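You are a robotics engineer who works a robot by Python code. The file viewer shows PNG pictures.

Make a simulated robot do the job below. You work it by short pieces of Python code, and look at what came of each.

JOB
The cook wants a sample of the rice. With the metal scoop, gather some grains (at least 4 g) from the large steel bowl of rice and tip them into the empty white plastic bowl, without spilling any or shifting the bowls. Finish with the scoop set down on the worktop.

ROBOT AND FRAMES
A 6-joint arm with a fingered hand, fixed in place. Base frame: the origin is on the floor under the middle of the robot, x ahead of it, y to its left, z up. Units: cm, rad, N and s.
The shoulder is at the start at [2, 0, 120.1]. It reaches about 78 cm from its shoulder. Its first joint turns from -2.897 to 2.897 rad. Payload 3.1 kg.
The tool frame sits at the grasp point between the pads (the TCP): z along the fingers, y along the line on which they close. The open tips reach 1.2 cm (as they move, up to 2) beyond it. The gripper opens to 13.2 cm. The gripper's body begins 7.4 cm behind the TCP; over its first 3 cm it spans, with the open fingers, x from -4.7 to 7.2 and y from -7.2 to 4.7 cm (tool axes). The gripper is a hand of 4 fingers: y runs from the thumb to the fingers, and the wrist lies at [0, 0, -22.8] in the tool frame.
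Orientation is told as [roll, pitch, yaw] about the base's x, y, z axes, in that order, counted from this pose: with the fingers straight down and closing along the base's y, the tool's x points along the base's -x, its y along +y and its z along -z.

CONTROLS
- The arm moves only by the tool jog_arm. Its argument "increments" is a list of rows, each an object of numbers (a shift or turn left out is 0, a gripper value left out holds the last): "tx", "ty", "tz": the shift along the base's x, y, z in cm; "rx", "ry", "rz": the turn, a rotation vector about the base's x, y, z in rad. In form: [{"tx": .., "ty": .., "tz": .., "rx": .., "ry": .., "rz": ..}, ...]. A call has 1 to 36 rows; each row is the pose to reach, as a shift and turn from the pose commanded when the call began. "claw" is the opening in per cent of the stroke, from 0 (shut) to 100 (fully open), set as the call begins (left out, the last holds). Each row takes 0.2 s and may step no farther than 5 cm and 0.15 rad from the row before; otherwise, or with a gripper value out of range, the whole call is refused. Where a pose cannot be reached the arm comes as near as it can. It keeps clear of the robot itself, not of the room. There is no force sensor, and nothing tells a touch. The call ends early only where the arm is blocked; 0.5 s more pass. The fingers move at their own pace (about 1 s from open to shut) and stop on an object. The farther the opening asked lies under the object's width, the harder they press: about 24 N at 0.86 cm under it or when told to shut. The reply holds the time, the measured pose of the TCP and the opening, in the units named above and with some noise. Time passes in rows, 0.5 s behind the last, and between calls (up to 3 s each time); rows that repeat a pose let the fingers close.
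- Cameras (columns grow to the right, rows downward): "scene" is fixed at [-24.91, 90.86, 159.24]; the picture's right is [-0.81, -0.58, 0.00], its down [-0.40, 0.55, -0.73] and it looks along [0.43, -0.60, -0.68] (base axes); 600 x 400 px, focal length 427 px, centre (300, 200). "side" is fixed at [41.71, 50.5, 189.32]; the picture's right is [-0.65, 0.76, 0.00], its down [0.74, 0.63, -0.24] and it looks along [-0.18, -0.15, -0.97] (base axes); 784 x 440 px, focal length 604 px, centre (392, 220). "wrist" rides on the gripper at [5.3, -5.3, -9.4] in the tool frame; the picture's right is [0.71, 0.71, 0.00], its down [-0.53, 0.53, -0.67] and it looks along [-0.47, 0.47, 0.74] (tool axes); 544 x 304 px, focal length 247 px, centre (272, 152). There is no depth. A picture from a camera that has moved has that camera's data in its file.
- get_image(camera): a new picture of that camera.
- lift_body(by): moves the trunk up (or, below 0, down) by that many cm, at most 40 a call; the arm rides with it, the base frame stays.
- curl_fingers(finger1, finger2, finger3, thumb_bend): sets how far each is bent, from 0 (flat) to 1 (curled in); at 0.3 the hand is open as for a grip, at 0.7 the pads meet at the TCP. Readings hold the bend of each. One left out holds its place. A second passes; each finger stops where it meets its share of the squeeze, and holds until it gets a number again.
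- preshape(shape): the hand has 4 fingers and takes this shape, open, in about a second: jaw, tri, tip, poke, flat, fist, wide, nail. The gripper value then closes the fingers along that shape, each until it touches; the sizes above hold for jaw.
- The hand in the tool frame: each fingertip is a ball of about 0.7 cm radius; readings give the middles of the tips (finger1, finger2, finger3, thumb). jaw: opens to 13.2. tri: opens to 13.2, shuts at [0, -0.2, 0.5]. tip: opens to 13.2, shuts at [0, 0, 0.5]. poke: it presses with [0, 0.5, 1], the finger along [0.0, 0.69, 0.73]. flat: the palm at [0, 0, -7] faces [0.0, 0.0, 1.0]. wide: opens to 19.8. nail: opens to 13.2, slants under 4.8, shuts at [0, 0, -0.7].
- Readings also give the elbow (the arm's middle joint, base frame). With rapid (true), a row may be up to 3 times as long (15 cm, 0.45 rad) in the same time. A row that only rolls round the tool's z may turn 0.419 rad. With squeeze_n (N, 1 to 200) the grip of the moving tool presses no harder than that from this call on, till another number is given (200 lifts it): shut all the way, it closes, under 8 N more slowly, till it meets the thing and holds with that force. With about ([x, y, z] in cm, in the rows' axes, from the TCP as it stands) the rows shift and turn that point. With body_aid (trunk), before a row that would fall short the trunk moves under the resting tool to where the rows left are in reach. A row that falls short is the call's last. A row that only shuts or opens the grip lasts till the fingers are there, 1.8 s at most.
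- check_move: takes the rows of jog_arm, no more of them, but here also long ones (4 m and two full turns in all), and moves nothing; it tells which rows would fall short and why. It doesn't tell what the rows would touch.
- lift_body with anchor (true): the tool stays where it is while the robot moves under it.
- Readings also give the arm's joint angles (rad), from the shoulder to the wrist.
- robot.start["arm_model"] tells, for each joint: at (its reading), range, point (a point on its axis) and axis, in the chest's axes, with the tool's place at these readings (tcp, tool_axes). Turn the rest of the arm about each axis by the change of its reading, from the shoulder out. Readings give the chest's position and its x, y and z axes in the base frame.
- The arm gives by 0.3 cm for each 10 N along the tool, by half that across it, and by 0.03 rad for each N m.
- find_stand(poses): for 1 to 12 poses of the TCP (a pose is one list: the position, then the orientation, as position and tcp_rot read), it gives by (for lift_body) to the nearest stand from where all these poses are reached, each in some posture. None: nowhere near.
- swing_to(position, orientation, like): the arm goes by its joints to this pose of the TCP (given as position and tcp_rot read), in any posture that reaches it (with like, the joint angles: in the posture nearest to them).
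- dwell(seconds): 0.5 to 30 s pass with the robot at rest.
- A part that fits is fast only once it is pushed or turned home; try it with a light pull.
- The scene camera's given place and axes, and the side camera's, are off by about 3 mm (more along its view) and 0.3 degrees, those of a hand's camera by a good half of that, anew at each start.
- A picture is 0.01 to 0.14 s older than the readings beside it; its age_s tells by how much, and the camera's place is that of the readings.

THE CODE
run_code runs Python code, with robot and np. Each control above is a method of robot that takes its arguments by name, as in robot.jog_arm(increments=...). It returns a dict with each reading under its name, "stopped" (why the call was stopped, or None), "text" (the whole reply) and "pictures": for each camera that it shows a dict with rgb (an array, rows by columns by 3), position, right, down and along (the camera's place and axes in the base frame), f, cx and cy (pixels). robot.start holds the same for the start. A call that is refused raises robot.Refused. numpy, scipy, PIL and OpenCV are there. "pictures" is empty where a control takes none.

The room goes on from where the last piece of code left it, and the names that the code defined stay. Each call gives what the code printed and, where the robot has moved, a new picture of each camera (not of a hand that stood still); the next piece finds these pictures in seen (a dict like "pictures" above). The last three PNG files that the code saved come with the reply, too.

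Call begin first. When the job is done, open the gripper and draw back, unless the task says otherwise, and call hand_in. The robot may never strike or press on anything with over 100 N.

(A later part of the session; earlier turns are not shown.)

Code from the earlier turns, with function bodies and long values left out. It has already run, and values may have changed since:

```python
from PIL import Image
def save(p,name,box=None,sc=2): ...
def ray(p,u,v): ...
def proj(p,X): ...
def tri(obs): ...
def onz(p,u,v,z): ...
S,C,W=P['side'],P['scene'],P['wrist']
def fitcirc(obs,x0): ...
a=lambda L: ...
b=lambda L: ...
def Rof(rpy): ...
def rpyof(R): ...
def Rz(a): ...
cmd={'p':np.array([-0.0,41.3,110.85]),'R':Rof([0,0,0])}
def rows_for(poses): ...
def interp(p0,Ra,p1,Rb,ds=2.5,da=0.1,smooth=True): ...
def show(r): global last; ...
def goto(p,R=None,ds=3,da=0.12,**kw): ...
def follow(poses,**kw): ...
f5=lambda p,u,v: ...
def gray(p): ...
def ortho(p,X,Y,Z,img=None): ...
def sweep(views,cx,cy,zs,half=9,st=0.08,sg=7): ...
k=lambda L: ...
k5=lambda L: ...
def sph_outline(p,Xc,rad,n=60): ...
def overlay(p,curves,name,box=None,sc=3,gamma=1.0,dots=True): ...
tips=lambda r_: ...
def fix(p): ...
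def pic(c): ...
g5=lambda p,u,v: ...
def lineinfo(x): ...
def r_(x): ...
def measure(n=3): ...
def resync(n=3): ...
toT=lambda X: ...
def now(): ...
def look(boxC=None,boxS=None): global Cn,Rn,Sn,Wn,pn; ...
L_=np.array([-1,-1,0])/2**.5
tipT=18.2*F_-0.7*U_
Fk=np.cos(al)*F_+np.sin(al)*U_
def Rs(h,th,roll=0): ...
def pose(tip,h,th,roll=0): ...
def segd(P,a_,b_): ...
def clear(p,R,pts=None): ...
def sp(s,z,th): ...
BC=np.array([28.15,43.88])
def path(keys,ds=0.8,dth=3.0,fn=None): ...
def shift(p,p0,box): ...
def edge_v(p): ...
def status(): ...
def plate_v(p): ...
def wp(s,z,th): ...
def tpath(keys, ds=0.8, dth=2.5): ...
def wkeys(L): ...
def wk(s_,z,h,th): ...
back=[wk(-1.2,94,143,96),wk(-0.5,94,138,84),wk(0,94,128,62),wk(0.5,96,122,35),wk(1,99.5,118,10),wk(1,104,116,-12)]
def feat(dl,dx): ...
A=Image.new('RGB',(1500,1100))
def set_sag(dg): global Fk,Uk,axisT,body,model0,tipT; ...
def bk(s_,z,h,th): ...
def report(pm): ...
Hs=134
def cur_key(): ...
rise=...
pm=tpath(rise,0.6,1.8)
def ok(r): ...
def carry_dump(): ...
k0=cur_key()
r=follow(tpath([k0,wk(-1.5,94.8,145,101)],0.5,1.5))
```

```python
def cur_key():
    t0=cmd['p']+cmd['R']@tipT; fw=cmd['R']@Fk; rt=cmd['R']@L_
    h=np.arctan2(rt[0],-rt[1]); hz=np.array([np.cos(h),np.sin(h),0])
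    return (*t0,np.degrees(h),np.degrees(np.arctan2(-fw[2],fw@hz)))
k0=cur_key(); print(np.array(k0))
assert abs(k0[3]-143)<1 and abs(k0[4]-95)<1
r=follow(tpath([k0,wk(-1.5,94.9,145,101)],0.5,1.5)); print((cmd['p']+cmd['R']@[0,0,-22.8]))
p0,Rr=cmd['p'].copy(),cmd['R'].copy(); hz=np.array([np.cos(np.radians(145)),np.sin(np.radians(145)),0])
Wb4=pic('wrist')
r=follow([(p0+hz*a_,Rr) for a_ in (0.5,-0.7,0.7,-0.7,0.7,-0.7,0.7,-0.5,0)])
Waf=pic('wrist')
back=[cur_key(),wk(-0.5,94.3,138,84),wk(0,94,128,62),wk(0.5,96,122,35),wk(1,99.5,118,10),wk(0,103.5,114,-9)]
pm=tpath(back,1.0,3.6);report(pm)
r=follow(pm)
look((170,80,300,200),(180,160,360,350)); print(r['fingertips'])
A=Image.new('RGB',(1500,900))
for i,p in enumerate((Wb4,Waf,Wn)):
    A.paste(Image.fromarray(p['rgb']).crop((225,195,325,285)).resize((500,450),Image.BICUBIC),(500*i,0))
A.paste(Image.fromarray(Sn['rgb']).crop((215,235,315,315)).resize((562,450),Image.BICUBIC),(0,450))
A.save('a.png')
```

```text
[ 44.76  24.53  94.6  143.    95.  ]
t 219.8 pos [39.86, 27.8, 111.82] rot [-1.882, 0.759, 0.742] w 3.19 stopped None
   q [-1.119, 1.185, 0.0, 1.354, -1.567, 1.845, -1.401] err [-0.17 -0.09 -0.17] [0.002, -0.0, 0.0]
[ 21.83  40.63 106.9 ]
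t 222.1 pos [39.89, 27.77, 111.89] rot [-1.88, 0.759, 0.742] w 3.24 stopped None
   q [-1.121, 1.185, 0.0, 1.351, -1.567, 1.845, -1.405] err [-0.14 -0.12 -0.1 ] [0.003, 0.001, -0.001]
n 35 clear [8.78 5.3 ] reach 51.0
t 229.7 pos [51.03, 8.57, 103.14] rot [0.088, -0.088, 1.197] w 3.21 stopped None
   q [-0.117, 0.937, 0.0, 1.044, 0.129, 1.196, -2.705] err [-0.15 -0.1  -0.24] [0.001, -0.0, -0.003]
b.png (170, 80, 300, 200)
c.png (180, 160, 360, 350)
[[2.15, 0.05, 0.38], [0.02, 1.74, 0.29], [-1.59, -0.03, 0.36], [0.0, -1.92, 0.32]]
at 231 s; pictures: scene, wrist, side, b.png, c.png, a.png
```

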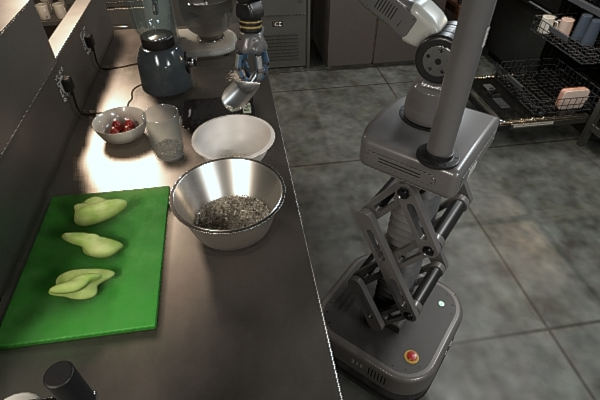

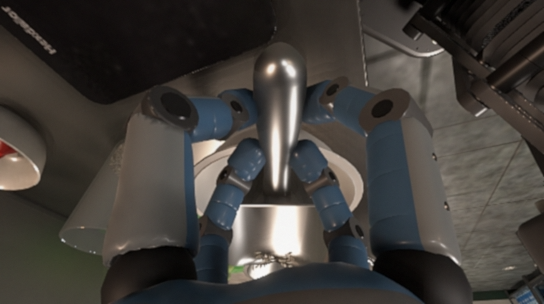

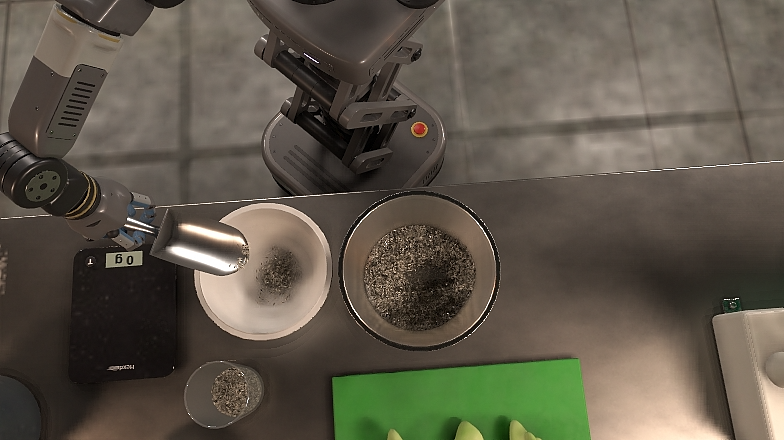

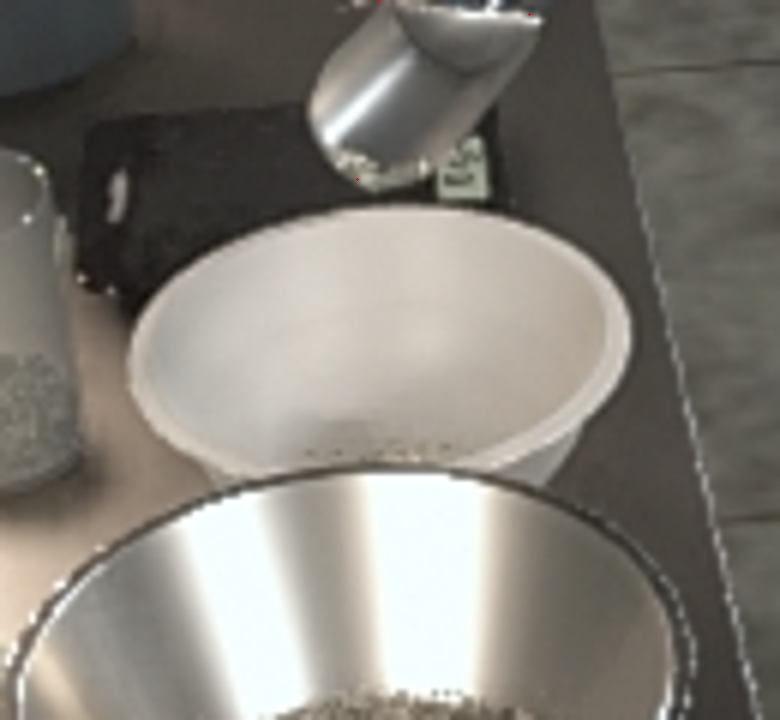

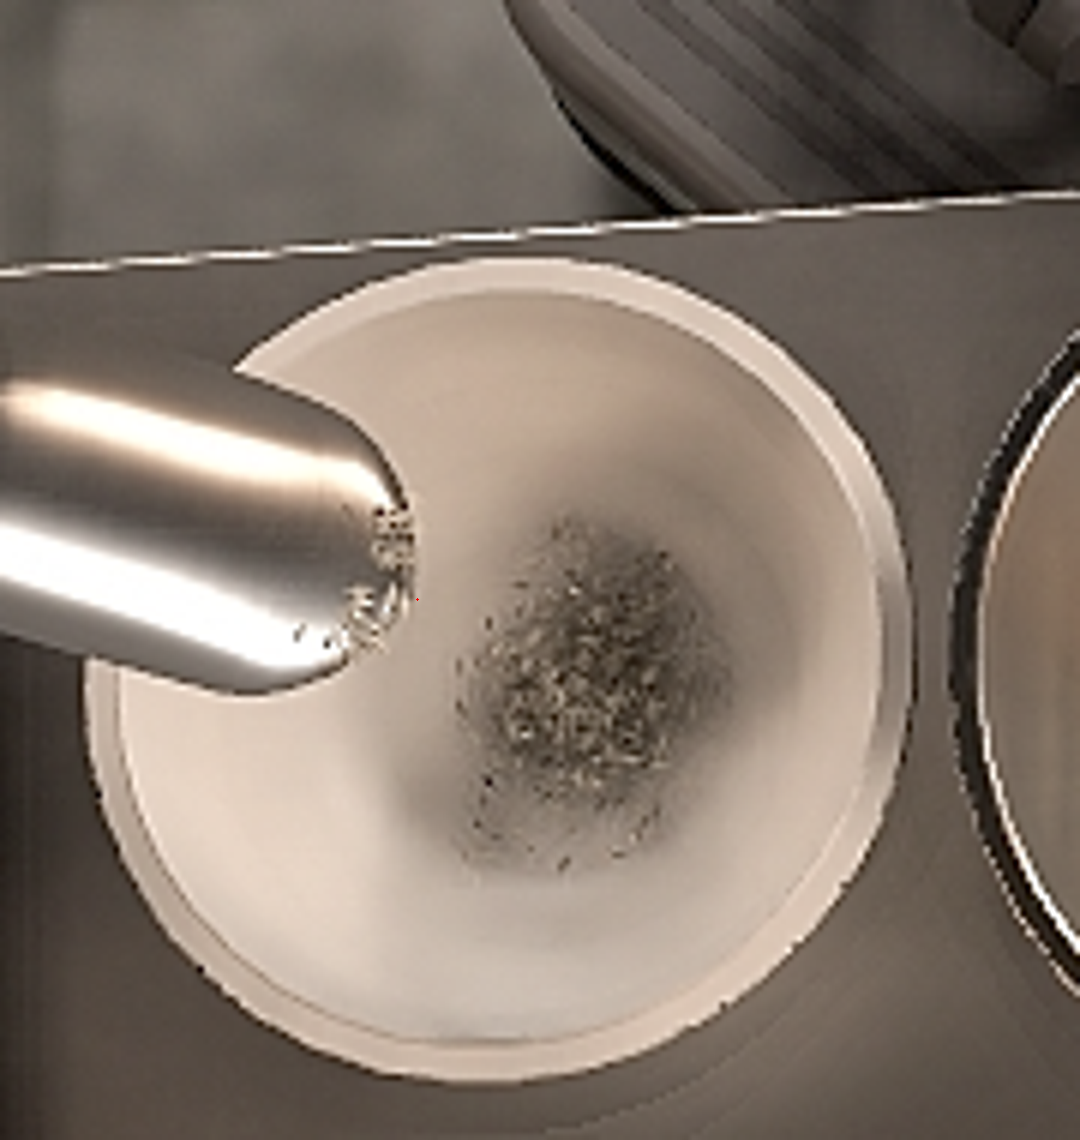

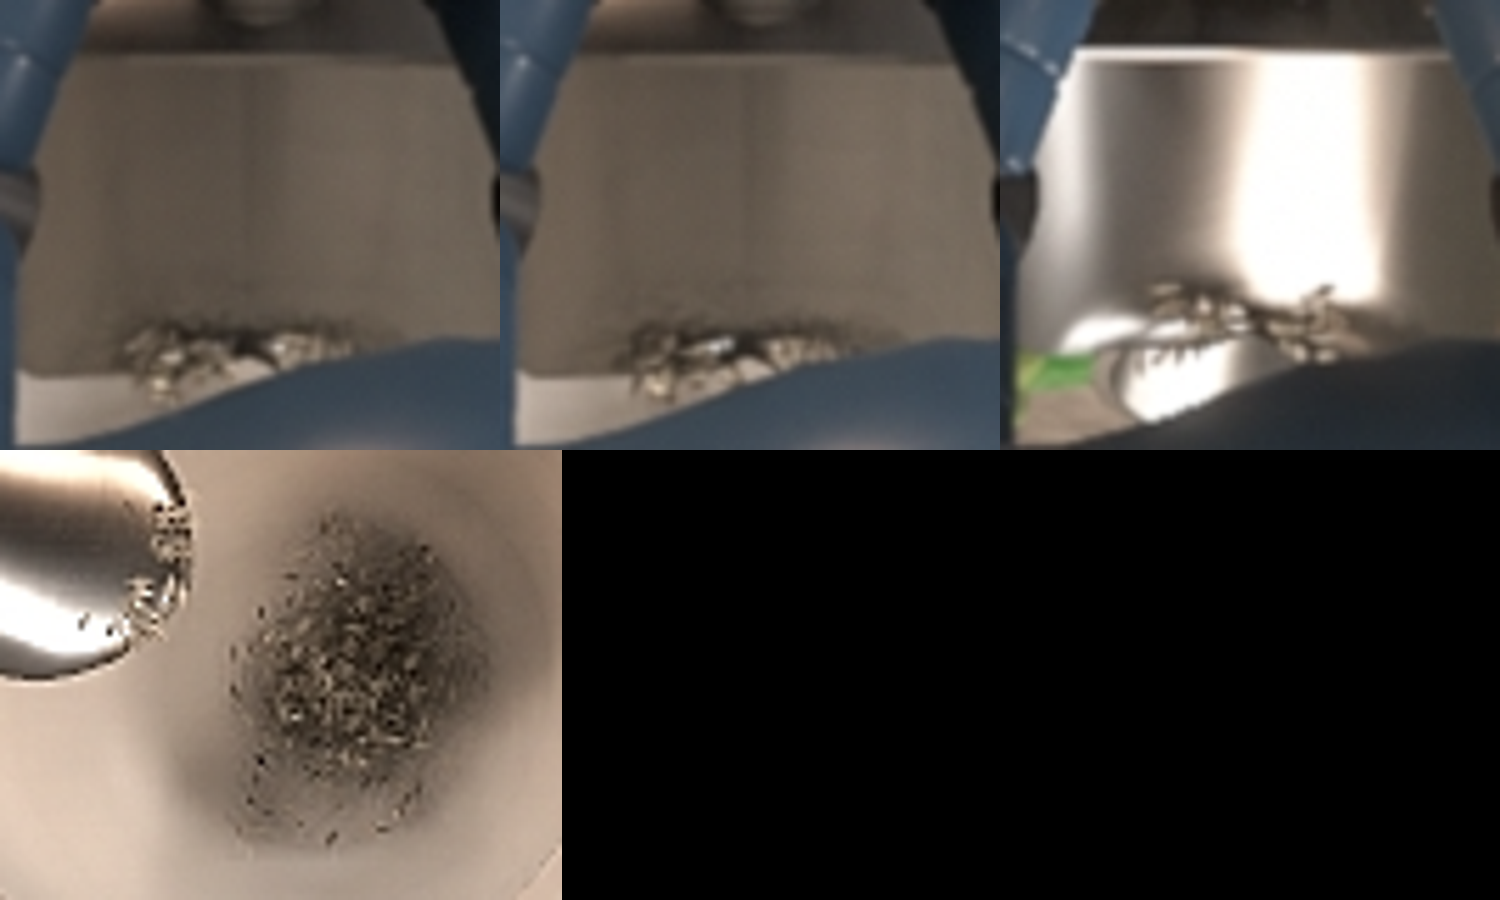

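```python
set_sag(5.3)
Hs=156
go=[cur_key(),(36,34.3,105,126,-8),bk(-1,103.5,142,-2),bk(-1,100,152,22),bk(-1.3,94,Hs,45),bk(-1.5,90.8,Hs,49)]
pm=tpath(go,1.4,3.5);report(pm)
stroke=[go[-1],bk(-1.2,89.3,Hs,48.5),bk(-0.3,88.4,Hs,46),bk(2,88.3,Hs,38),bk(4.2,88.3,Hs,32),bk(5.8,88.3,Hs,28.8),bk(7.0,88.35,Hs,27),bk(7.55,88.6,Hs,25.8),bk(7.95,89.3,Hs,23.5),bk(8.35,90.2,Hs,20.8)]
ps=tpath(stroke,0.4,1.5);report(ps)
print(robot.check_move(increments=rows_for(pm[::3]+ps[::3]))['text'])
r=follow(pm)
if ok(r): r=follow(ps)
look((160,110,310,260),(330,180,510,360)); status(); print(r['fingertips'])
```

```text
n 37 clear [2.42 5.52] reach 53.3
n 36 clear [1.25 4.89] reach 51.0
every row is in reach
fingertips at the last pose, as now bent (base frame): [[35.6, 38.7, 99.2], [33.5, 40.0, 98.3], [34.5, 42.1, 98.2], [36.7, 41.4, 99.2]]
t 238.5 pos [38.32, 39.18, 106.2] rot [-0.692, 0.566, 1.726] w 3.19 stopped None
   q [-1.152, 1.016, 0.0, 1.079, -0.934, 1.239, -1.939] err [-0.15 -0.11 -0.15] [0.004, 0.004, -0.002]
t 239.2 pos [38.38, 39.18, 106.0] rot [-0.701, 0.57, 1.721] w 3.19 stopped None
   q [-1.157, 1.025, 0.0, 1.073, -0.944, 1.243, -1.93] err [-0.02 -0.14 -0.13] [0.003, 0.001, -0.002]
t 246.9 pos [34.86, 40.69, 99.08] rot [-0.277, 0.271, 1.894] w 3.19 stopped None
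   q [-1.056, 1.051, 0.0, 1.04, -0.445, 1.058, -2.225] err [-0.11 -0.15 -0.04] [-0.004, -0.001, -0.006]
b.png (160, 110, 310, 260)
c.png (330, 180, 510, 360)
tip [20.46 47.17 90.1 ] (s,z) 8.18
bowl shift side (0.03, 0.02, 0.97) (0.05, -0.06, 0.87) scene (-0.41, 0.1, 0.79) white (0.0, -0.01, 1.0)
handle end (np.int64(8), np.int64(-8), np.float32(0.16117723)) plate (-6.32, -7.37, 0.28)
[[2.15, 0.05, 0.38], [0.02, 1.74, 0.29], [-1.59, -0.03, 0.36], [0.0, -1.92, 0.32]]
at 248 s; pictures: scene, wrist, side, a.png, b.png, c.png
```

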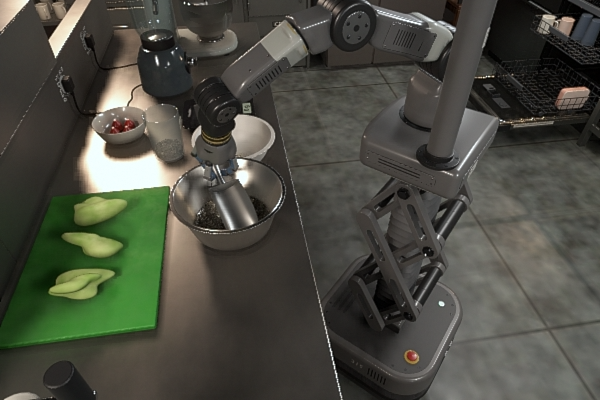

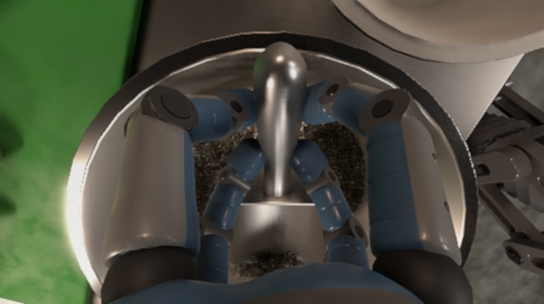

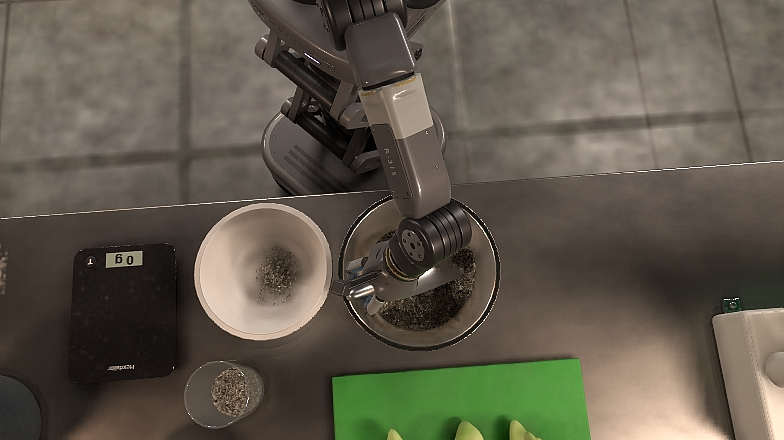

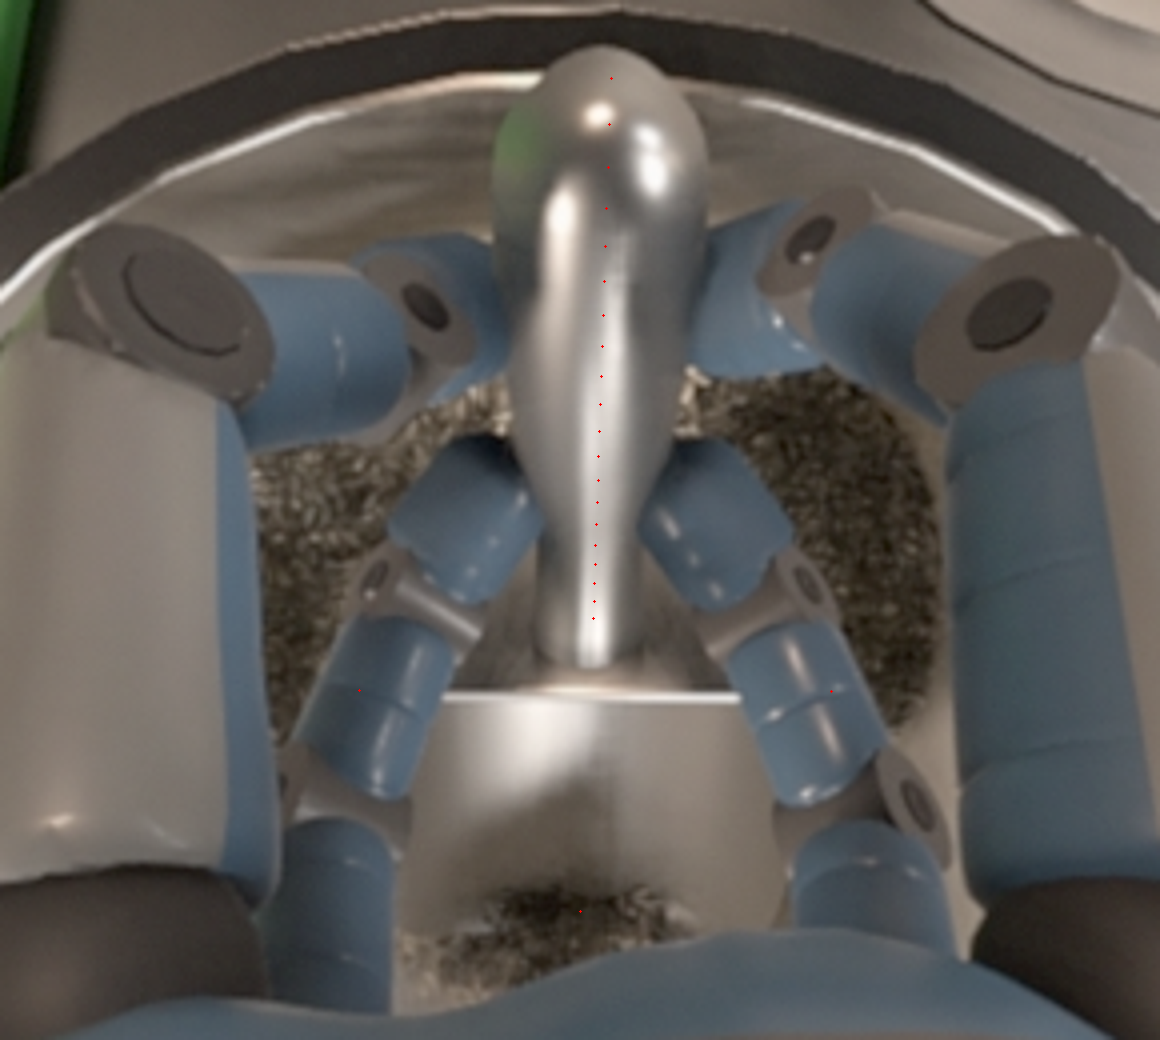

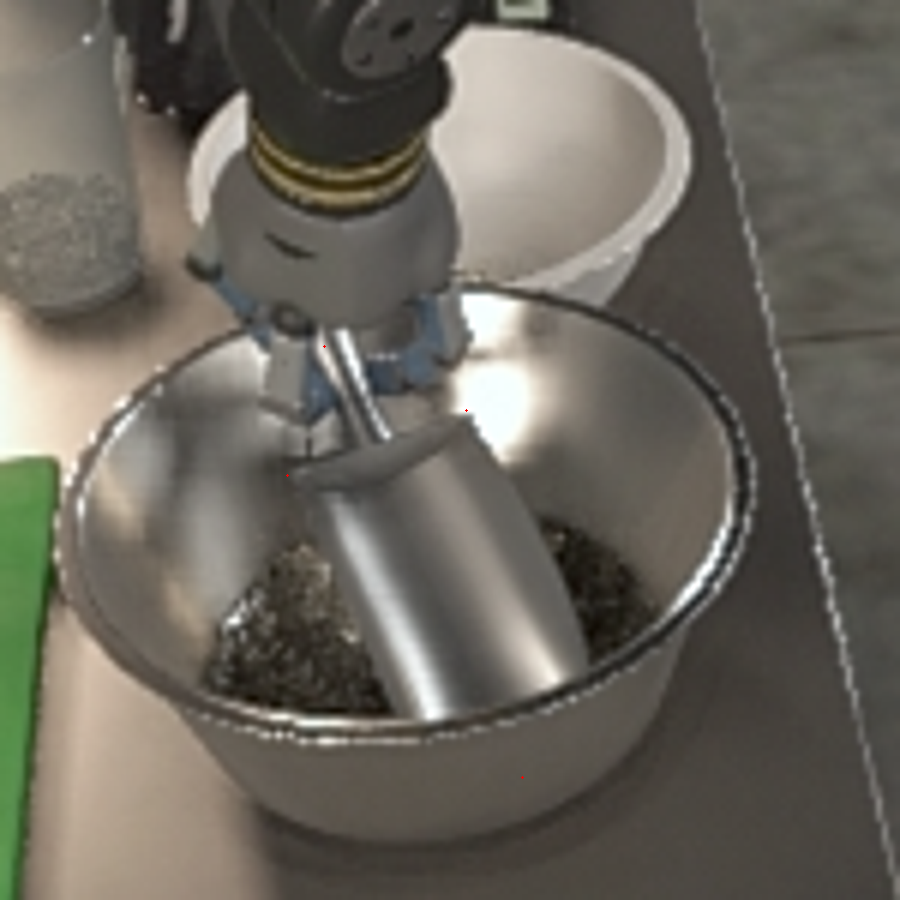

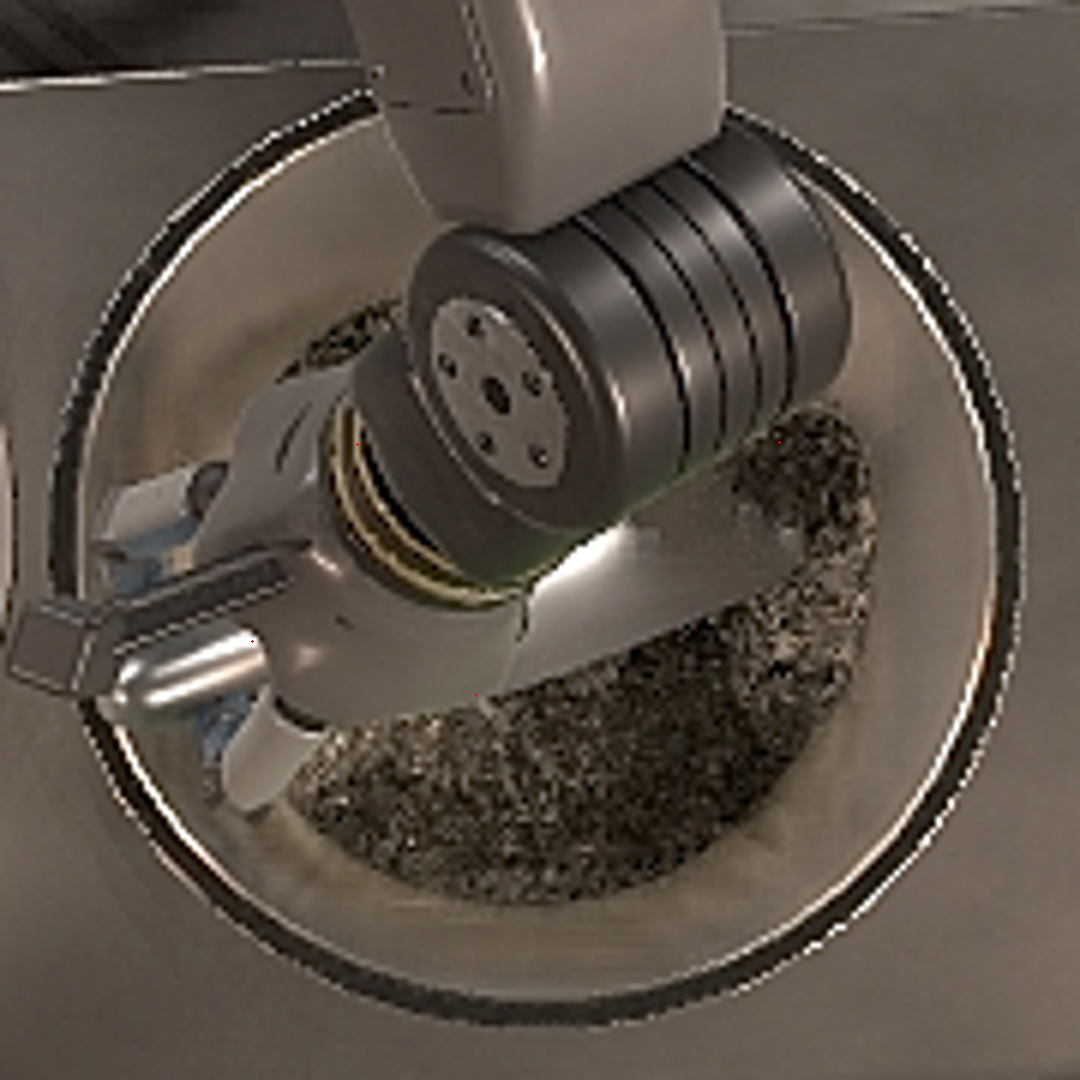

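```python
set_sag(6.5)
k0=cur_key();print(np.array(k0),np.hypot(*(np.array(k0[:2])-BC)))
r=follow(tpath([k0,bk(8.55,89.95,Hs,21.2)],0.15,1))
Sx=pic('side');sh=shift(Sx,S,(440,320,490,352));print(sh)
ex=0.25 if abs(sh[0])<0.2 else -0.1
rise=[cur_key(),bk(8.55+ex,90.6,Hs,19.3),bk(9.1+ex,92,Hs,15.2),bk(9.6+ex,93.5,Hs,10.8),bk(9.9+ex,95,Hs,6.3),bk(9.8,97.5,Hs-1,-0.3),bk(8.8,101,Hs-5,-8),bk(7.3,104.5,Hs-10,-14),bk(5.8,108,Hs-16,-22),bk(4.5,111.5,Hs-21,-31)]
pm=tpath(rise,0.55,1.8);report(pm)
r=follow(pm)
look((160,100,310,250),(330,180,510,360)); status(); print(r['fingertips'])
```

```text
[ 20.69  47.2   89.87 156.    22.  ] 8.167594461767909
t 252.8 pos [34.71, 40.85, 98.93] rot [-0.268, 0.262, 1.898] w 3.23 stopped None
   q [-1.056, 1.052, 0.0, 1.038, -0.428, 1.056, -2.234] err [-0.02 -0.1  -0.06] [-0.004, -0.003, -0.004]
(0.04, 0.02, 0.97)
n 46 clear [0.89 4.17] reach 53.1
t 260.7 pos [37.14, 36.52, 103.64] rot [0.263, -0.255, 1.64] w 3.23 stopped None
   q [-0.644, 1.025, 0.0, 0.911, 0.367, 1.314, -2.714] err [-0.11  0.04  0.01] [0.001, 0.001, -0.001]
t 263.2 pos [36.73, 35.02, 104.58] rot [0.407, -0.367, 1.491] w 3.18 stopped None
   q [-0.553, 0.977, 0.0, 1.033, 0.546, 1.312, -2.779] err [-0.12 -0.16 -0.01] [-0.007, 0.004, -0.001]
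b.png (160, 100, 310, 250)
c.png (330, 180, 510, 360)
tip [ 24.9   46.95 111.46] (s,z) 4.42
bowl shift side (0.03, 0.02, 0.98) (0.09, -0.1, 0.92) scene (-0.04, 0.03, 0.95) white (0.0, -0.01, 1.0)
handle end (np.int64(8), np.int64(8), np.float32(-0.21359934)) plate (np.int64(-8), np.int64(8), np.float32(0.18404788))
[[2.15, 0.05, 0.38], [0.02, 1.74, 0.29], [-1.59, -0.03, 0.36], [0.0, -1.92, 0.32]]
at 264 s; pictures: scene, wrist, side, a.png, b.png, c.png
```

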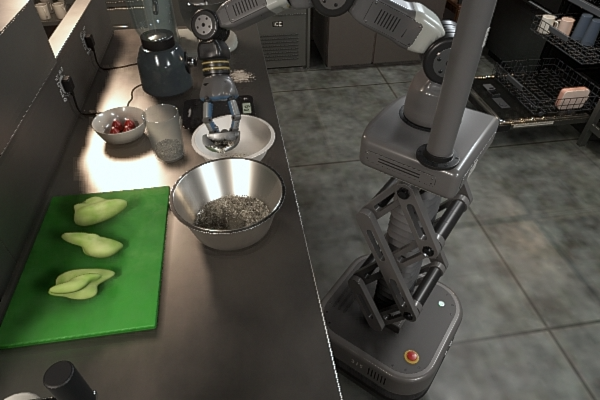

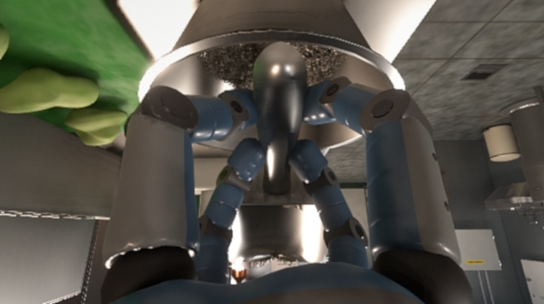

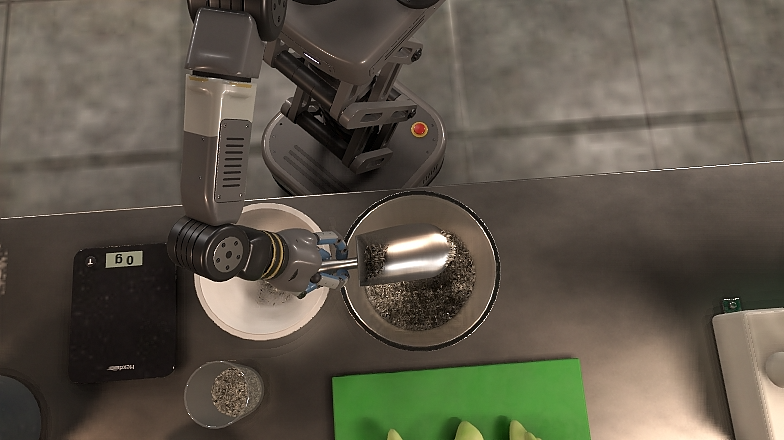

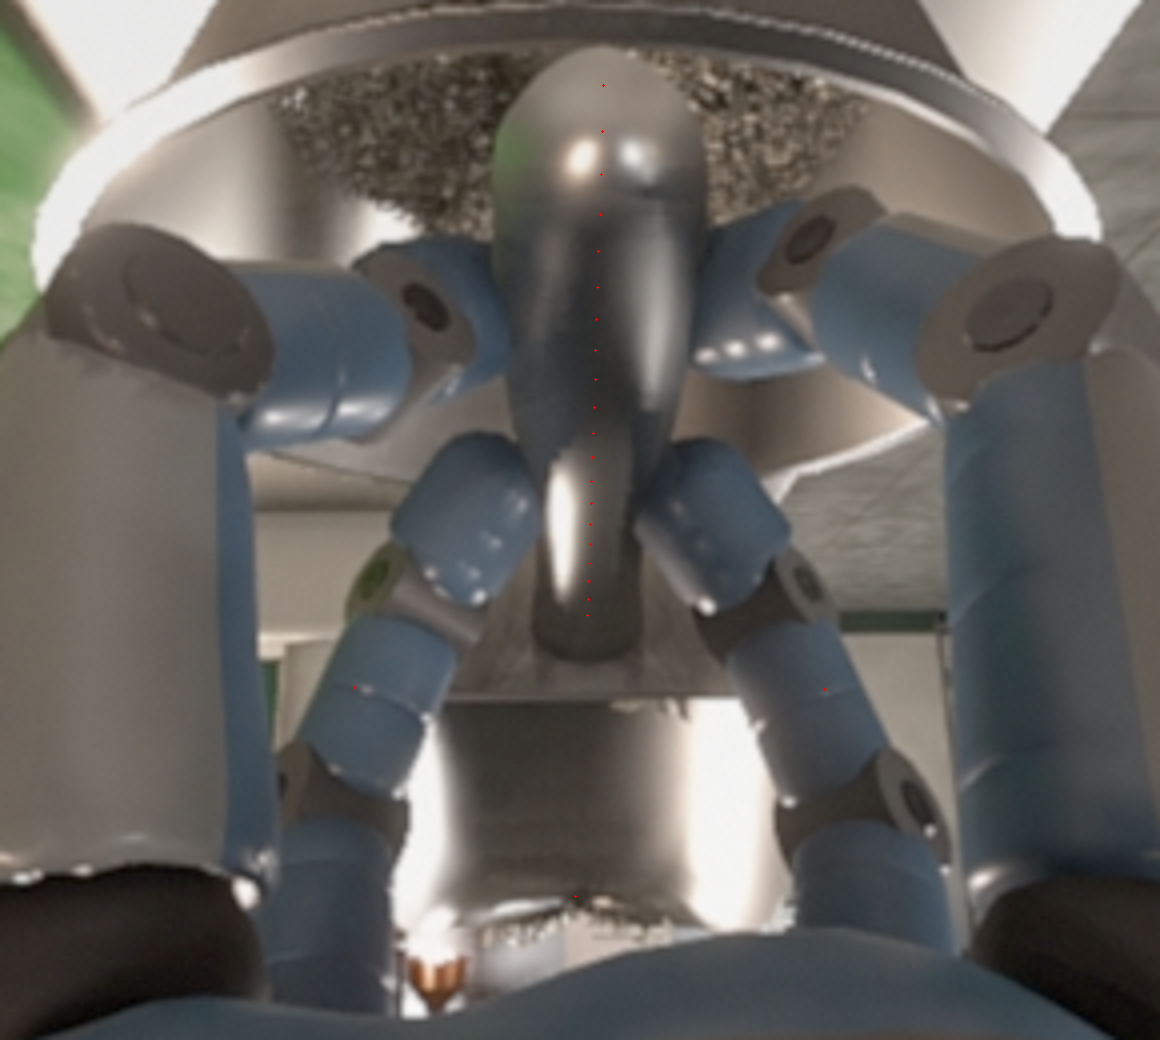

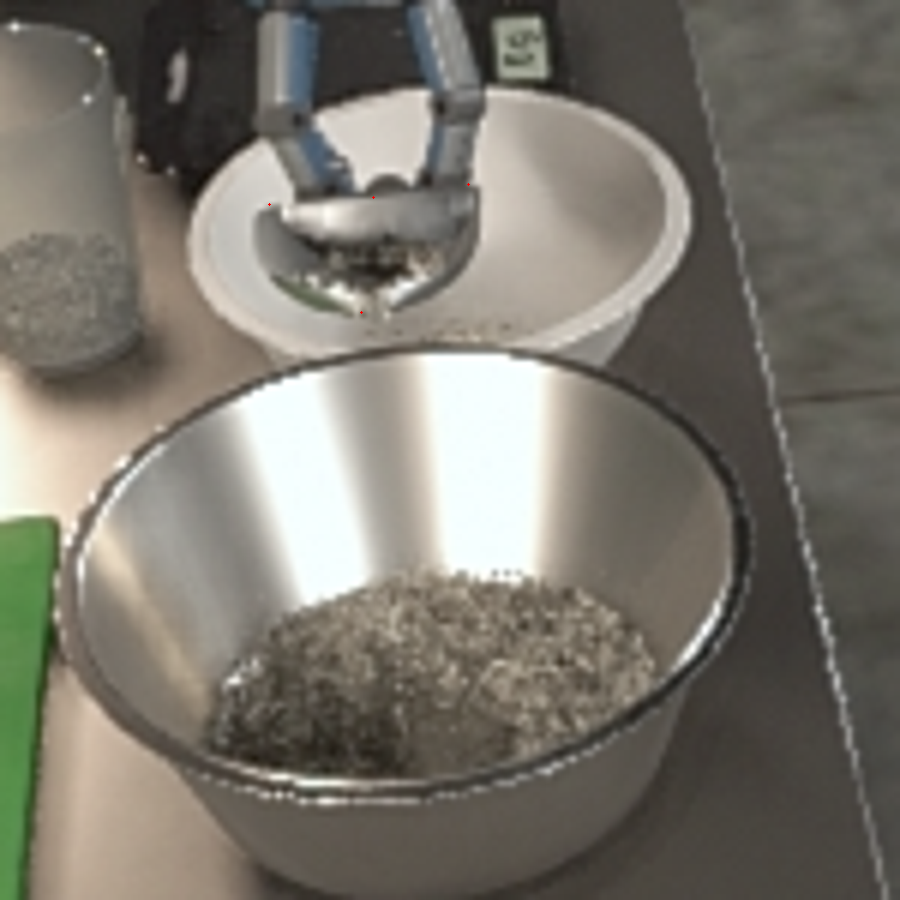

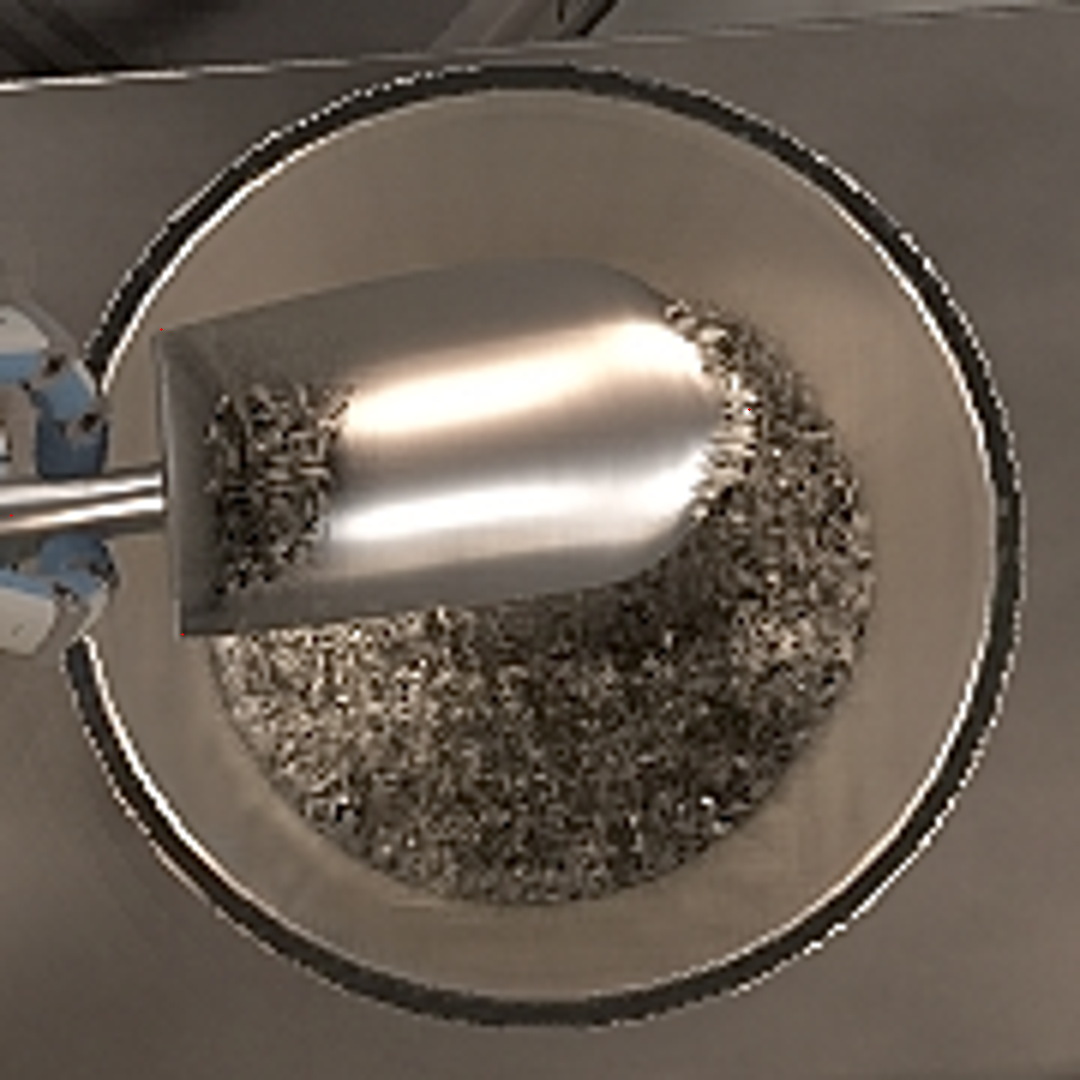

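```python
set_sag(6.3)
r=carry_dump()
def shake_end():
    k0=cur_key()
    r=follow(tpath([k0,wk(-1.5,95.0,146,103)],0.5,1.6)); print('wrist',(cmd['p']+cmd['R']@[0,0,-22.8]))
    p0,Rr=cmd['p'].copy(),cmd['R'].copy(); hz=np.array([np.cos(np.radians(146)),np.sin(np.radians(146)),0])
    return follow([(p0+hz*a_,Rr) for a_ in (0.6,-1,1,-1,1,-1,1,-0.6,0)])
if ok(r): r=shake_end()
look((170,80,300,230),(180,160,360,350)); print(r['fingertips'])
```

```text
n 50 clear [4.38 2.16] reach 50.9
n 34 clear [9.04 2.29] reach 50.0
min wrist z 110.2251245343347
t 272.8 pos [49.56, 9.14, 102.09] rot [0.008, -0.005, 1.134] w 3.16 stopped None
   q [-0.185, 0.867, 0.0, 1.215, 0.012, 1.063, -2.524] err [-0.05 -0.14  0.  ] [-0.002, 0.001, -0.0]
t 276.2 pos [49.11, 12.43, 104.07] rot [-0.387, 0.361, 1.11] w 3.19 stopped None
   q [-0.489, 0.878, 0.0, 1.232, -0.574, 1.15, -1.99] err [-0.12 -0.04 -0.07] [0.002, 0.001, -0.005]
t 283.5 pos [41.15, 27.0, 112.16] rot [-1.691, 0.784, 0.841] w 3.13 stopped None
   q [-1.094, 1.105, 0.0, 1.367, -1.492, 1.742, -1.456] err [-0.19 -0.1  -0.09] [0.001, 0.005, 0.001]
t 285.8 pos [39.31, 28.1, 111.61] rot [-1.887, 0.757, 0.756] w 3.11 stopped None
   q [-1.134, 1.187, 0.0, 1.37, -1.567, 1.847, -1.382] err [-0.18 -0.06 -0.27] [0.003, -0.001, 0.0]
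wrist [ 21.08  40.57 106.72]
t 288.2 pos [39.21, 28.02, 111.86] rot [-1.887, 0.757, 0.756] w 3.17 stopped None
   q [-1.133, 1.18, 0.0, 1.379, -1.567, 1.847, -1.381] err [-0.28 -0.14 -0.02] [0.003, -0.001, 0.0]
b.png (170, 80, 300, 230)
c.png (180, 160, 360, 350)
[[2.15, 0.05, 0.38], [0.02, 1.74, 0.29], [-1.59, -0.03, 0.36], [-0.03, -1.89, 0.32]]
at 289 s; pictures: scene, wrist, side, a.png, b.png, c.png
```

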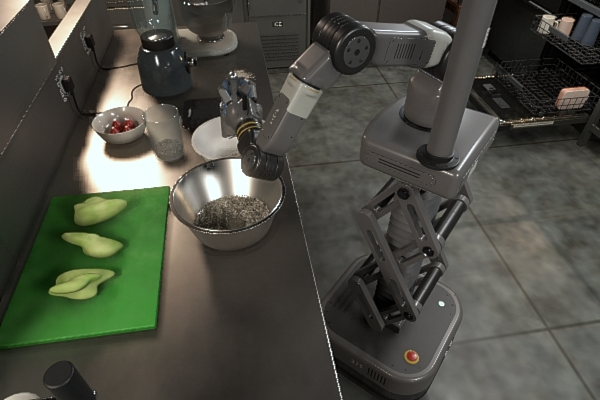

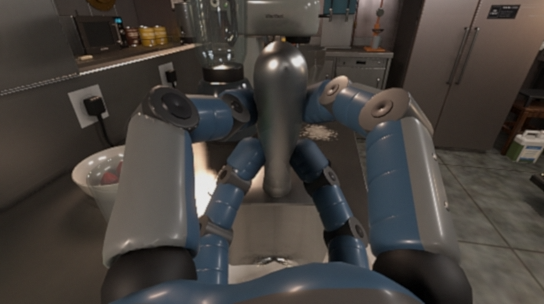

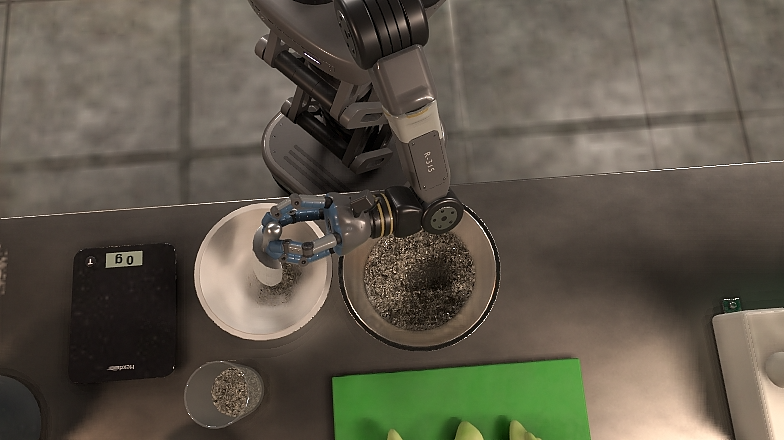

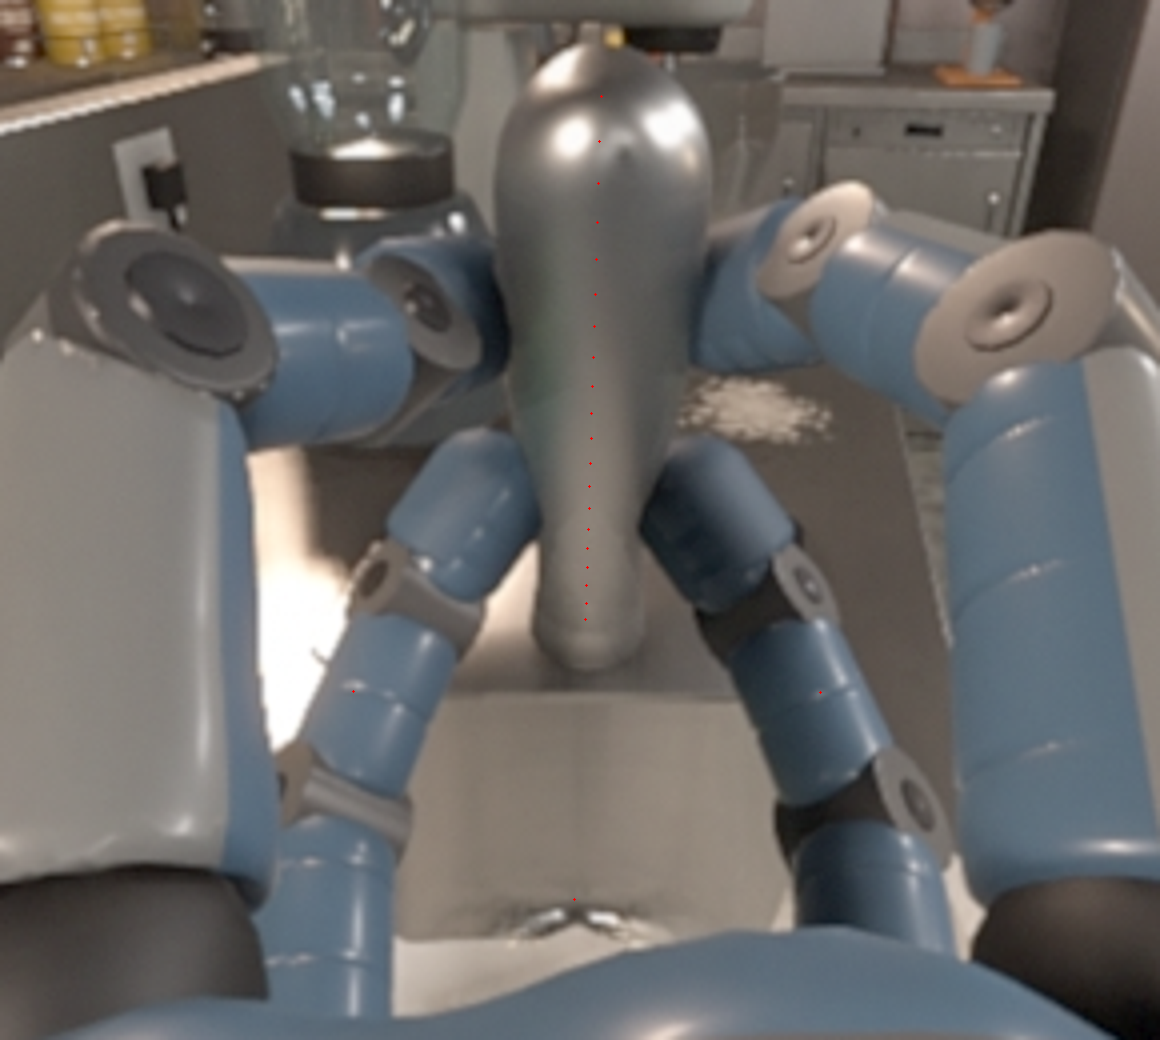

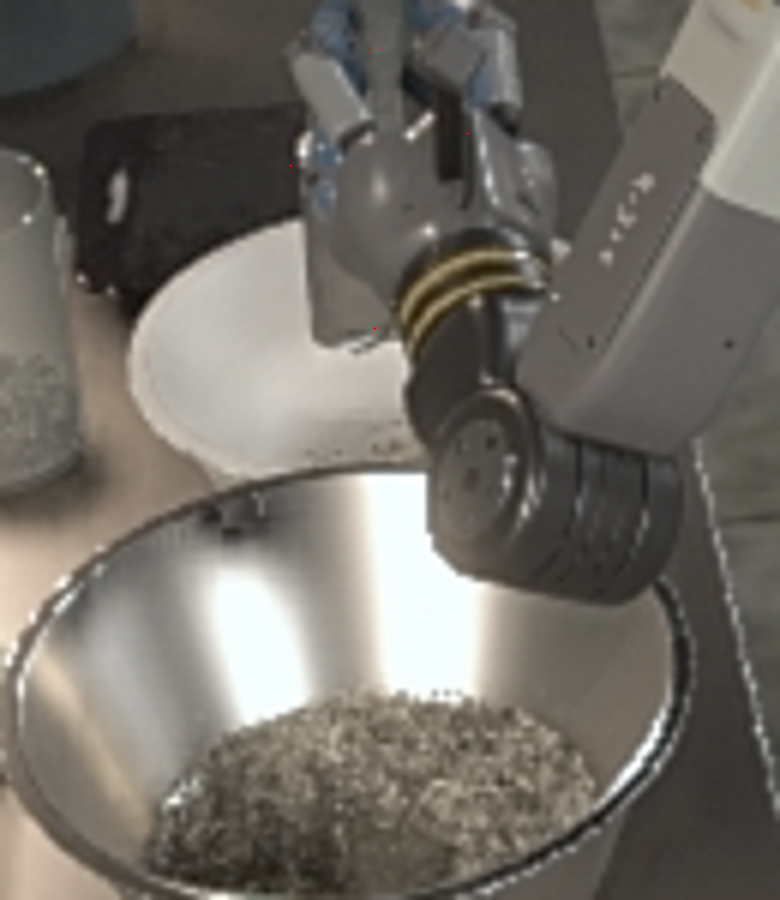

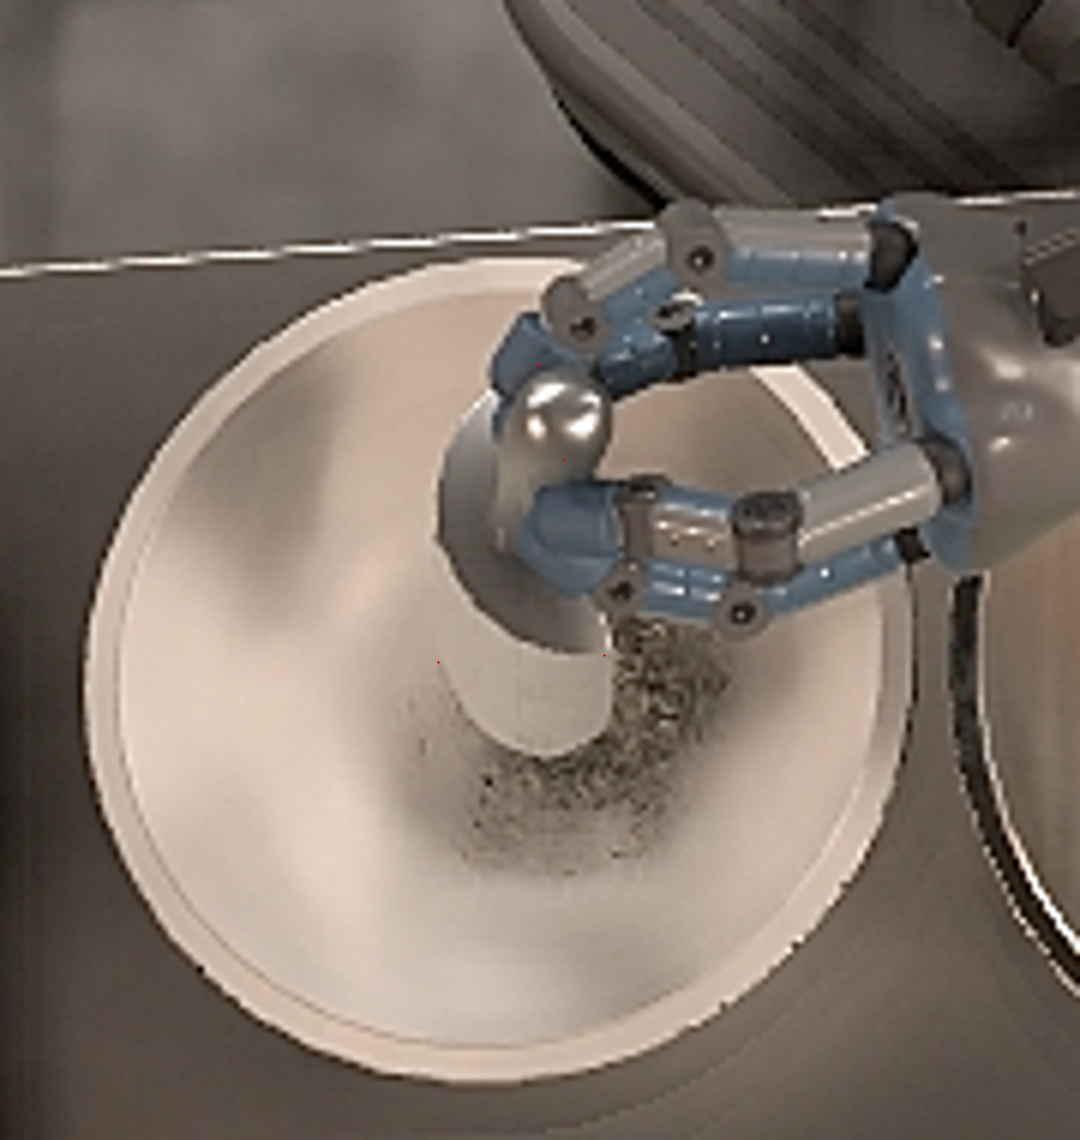

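```python
p0,Rr=cmd['p'].copy(),cmd['R'].copy(); hz=np.array([np.cos(np.radians(146)),np.sin(np.radians(146)),0])
r=follow([(p0+hz*a_,Rr) for a_ in (0.6,-1.2,1.2,-1.2,1.2,-1.2,1.2,-0.6,0)])
Waf=pic('wrist')
back=[cur_key(),wk(-0.5,94.3,138,84),wk(0,94,128,62),wk(0.5,96,122,35),wk(1,99.5,118,10),wk(-1,103.5,113,-9)]
pm=tpath(back,1.0,3.6);report(pm)
r=follow(pm)
look((170,80,300,200),(180,160,360,350)); print(r['fingertips'])
A=Image.new('RGB',(1500,1100))
for i,p in enumerate((Waf,Wn)):
    A.paste(Image.fromarray(p['rgb']).crop((225,195,325,285)).resize((500,450),Image.BICUBIC),(500*i,0))
A.paste(Image.fromarray((255*(Sn['rgb']/255.)**0.7).astype('uint8')).crop((215,235,315,315)).resize((812,650),Image.BICUBIC),(0,450))
A.save('a.png')
```

```text
t 291.7 pos [39.38, 28.12, 111.84] rot [-1.887, 0.757, 0.756] w 3.18 stopped None
   q [-1.133, 1.182, 0.0, 1.37, -1.569, 1.847, -1.388] err [-0.11 -0.04 -0.04] [0.003, -0.001, 0.0]
n 36 clear [8.57 5.28] reach 51.2
t 299.4 pos [51.09, 7.39, 103.33] rot [0.113, -0.109, 1.179] w 3.2 stopped None
   q [-0.08, 0.948, 0.0, 1.023, 0.159, 1.223, -2.733] err [-0.2  -0.22 -0.05] [0.0, 0.003, -0.001]
b.png (170, 80, 300, 200)
c.png (180, 160, 360, 350)
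[[2.15, 0.05, 0.38], [0.02, 1.74, 0.29], [-1.59, -0.03, 0.36], [-0.03, -1.89, 0.32]]
at 300 s; pictures: scene, wrist, side, b.png, c.png, a.png
```

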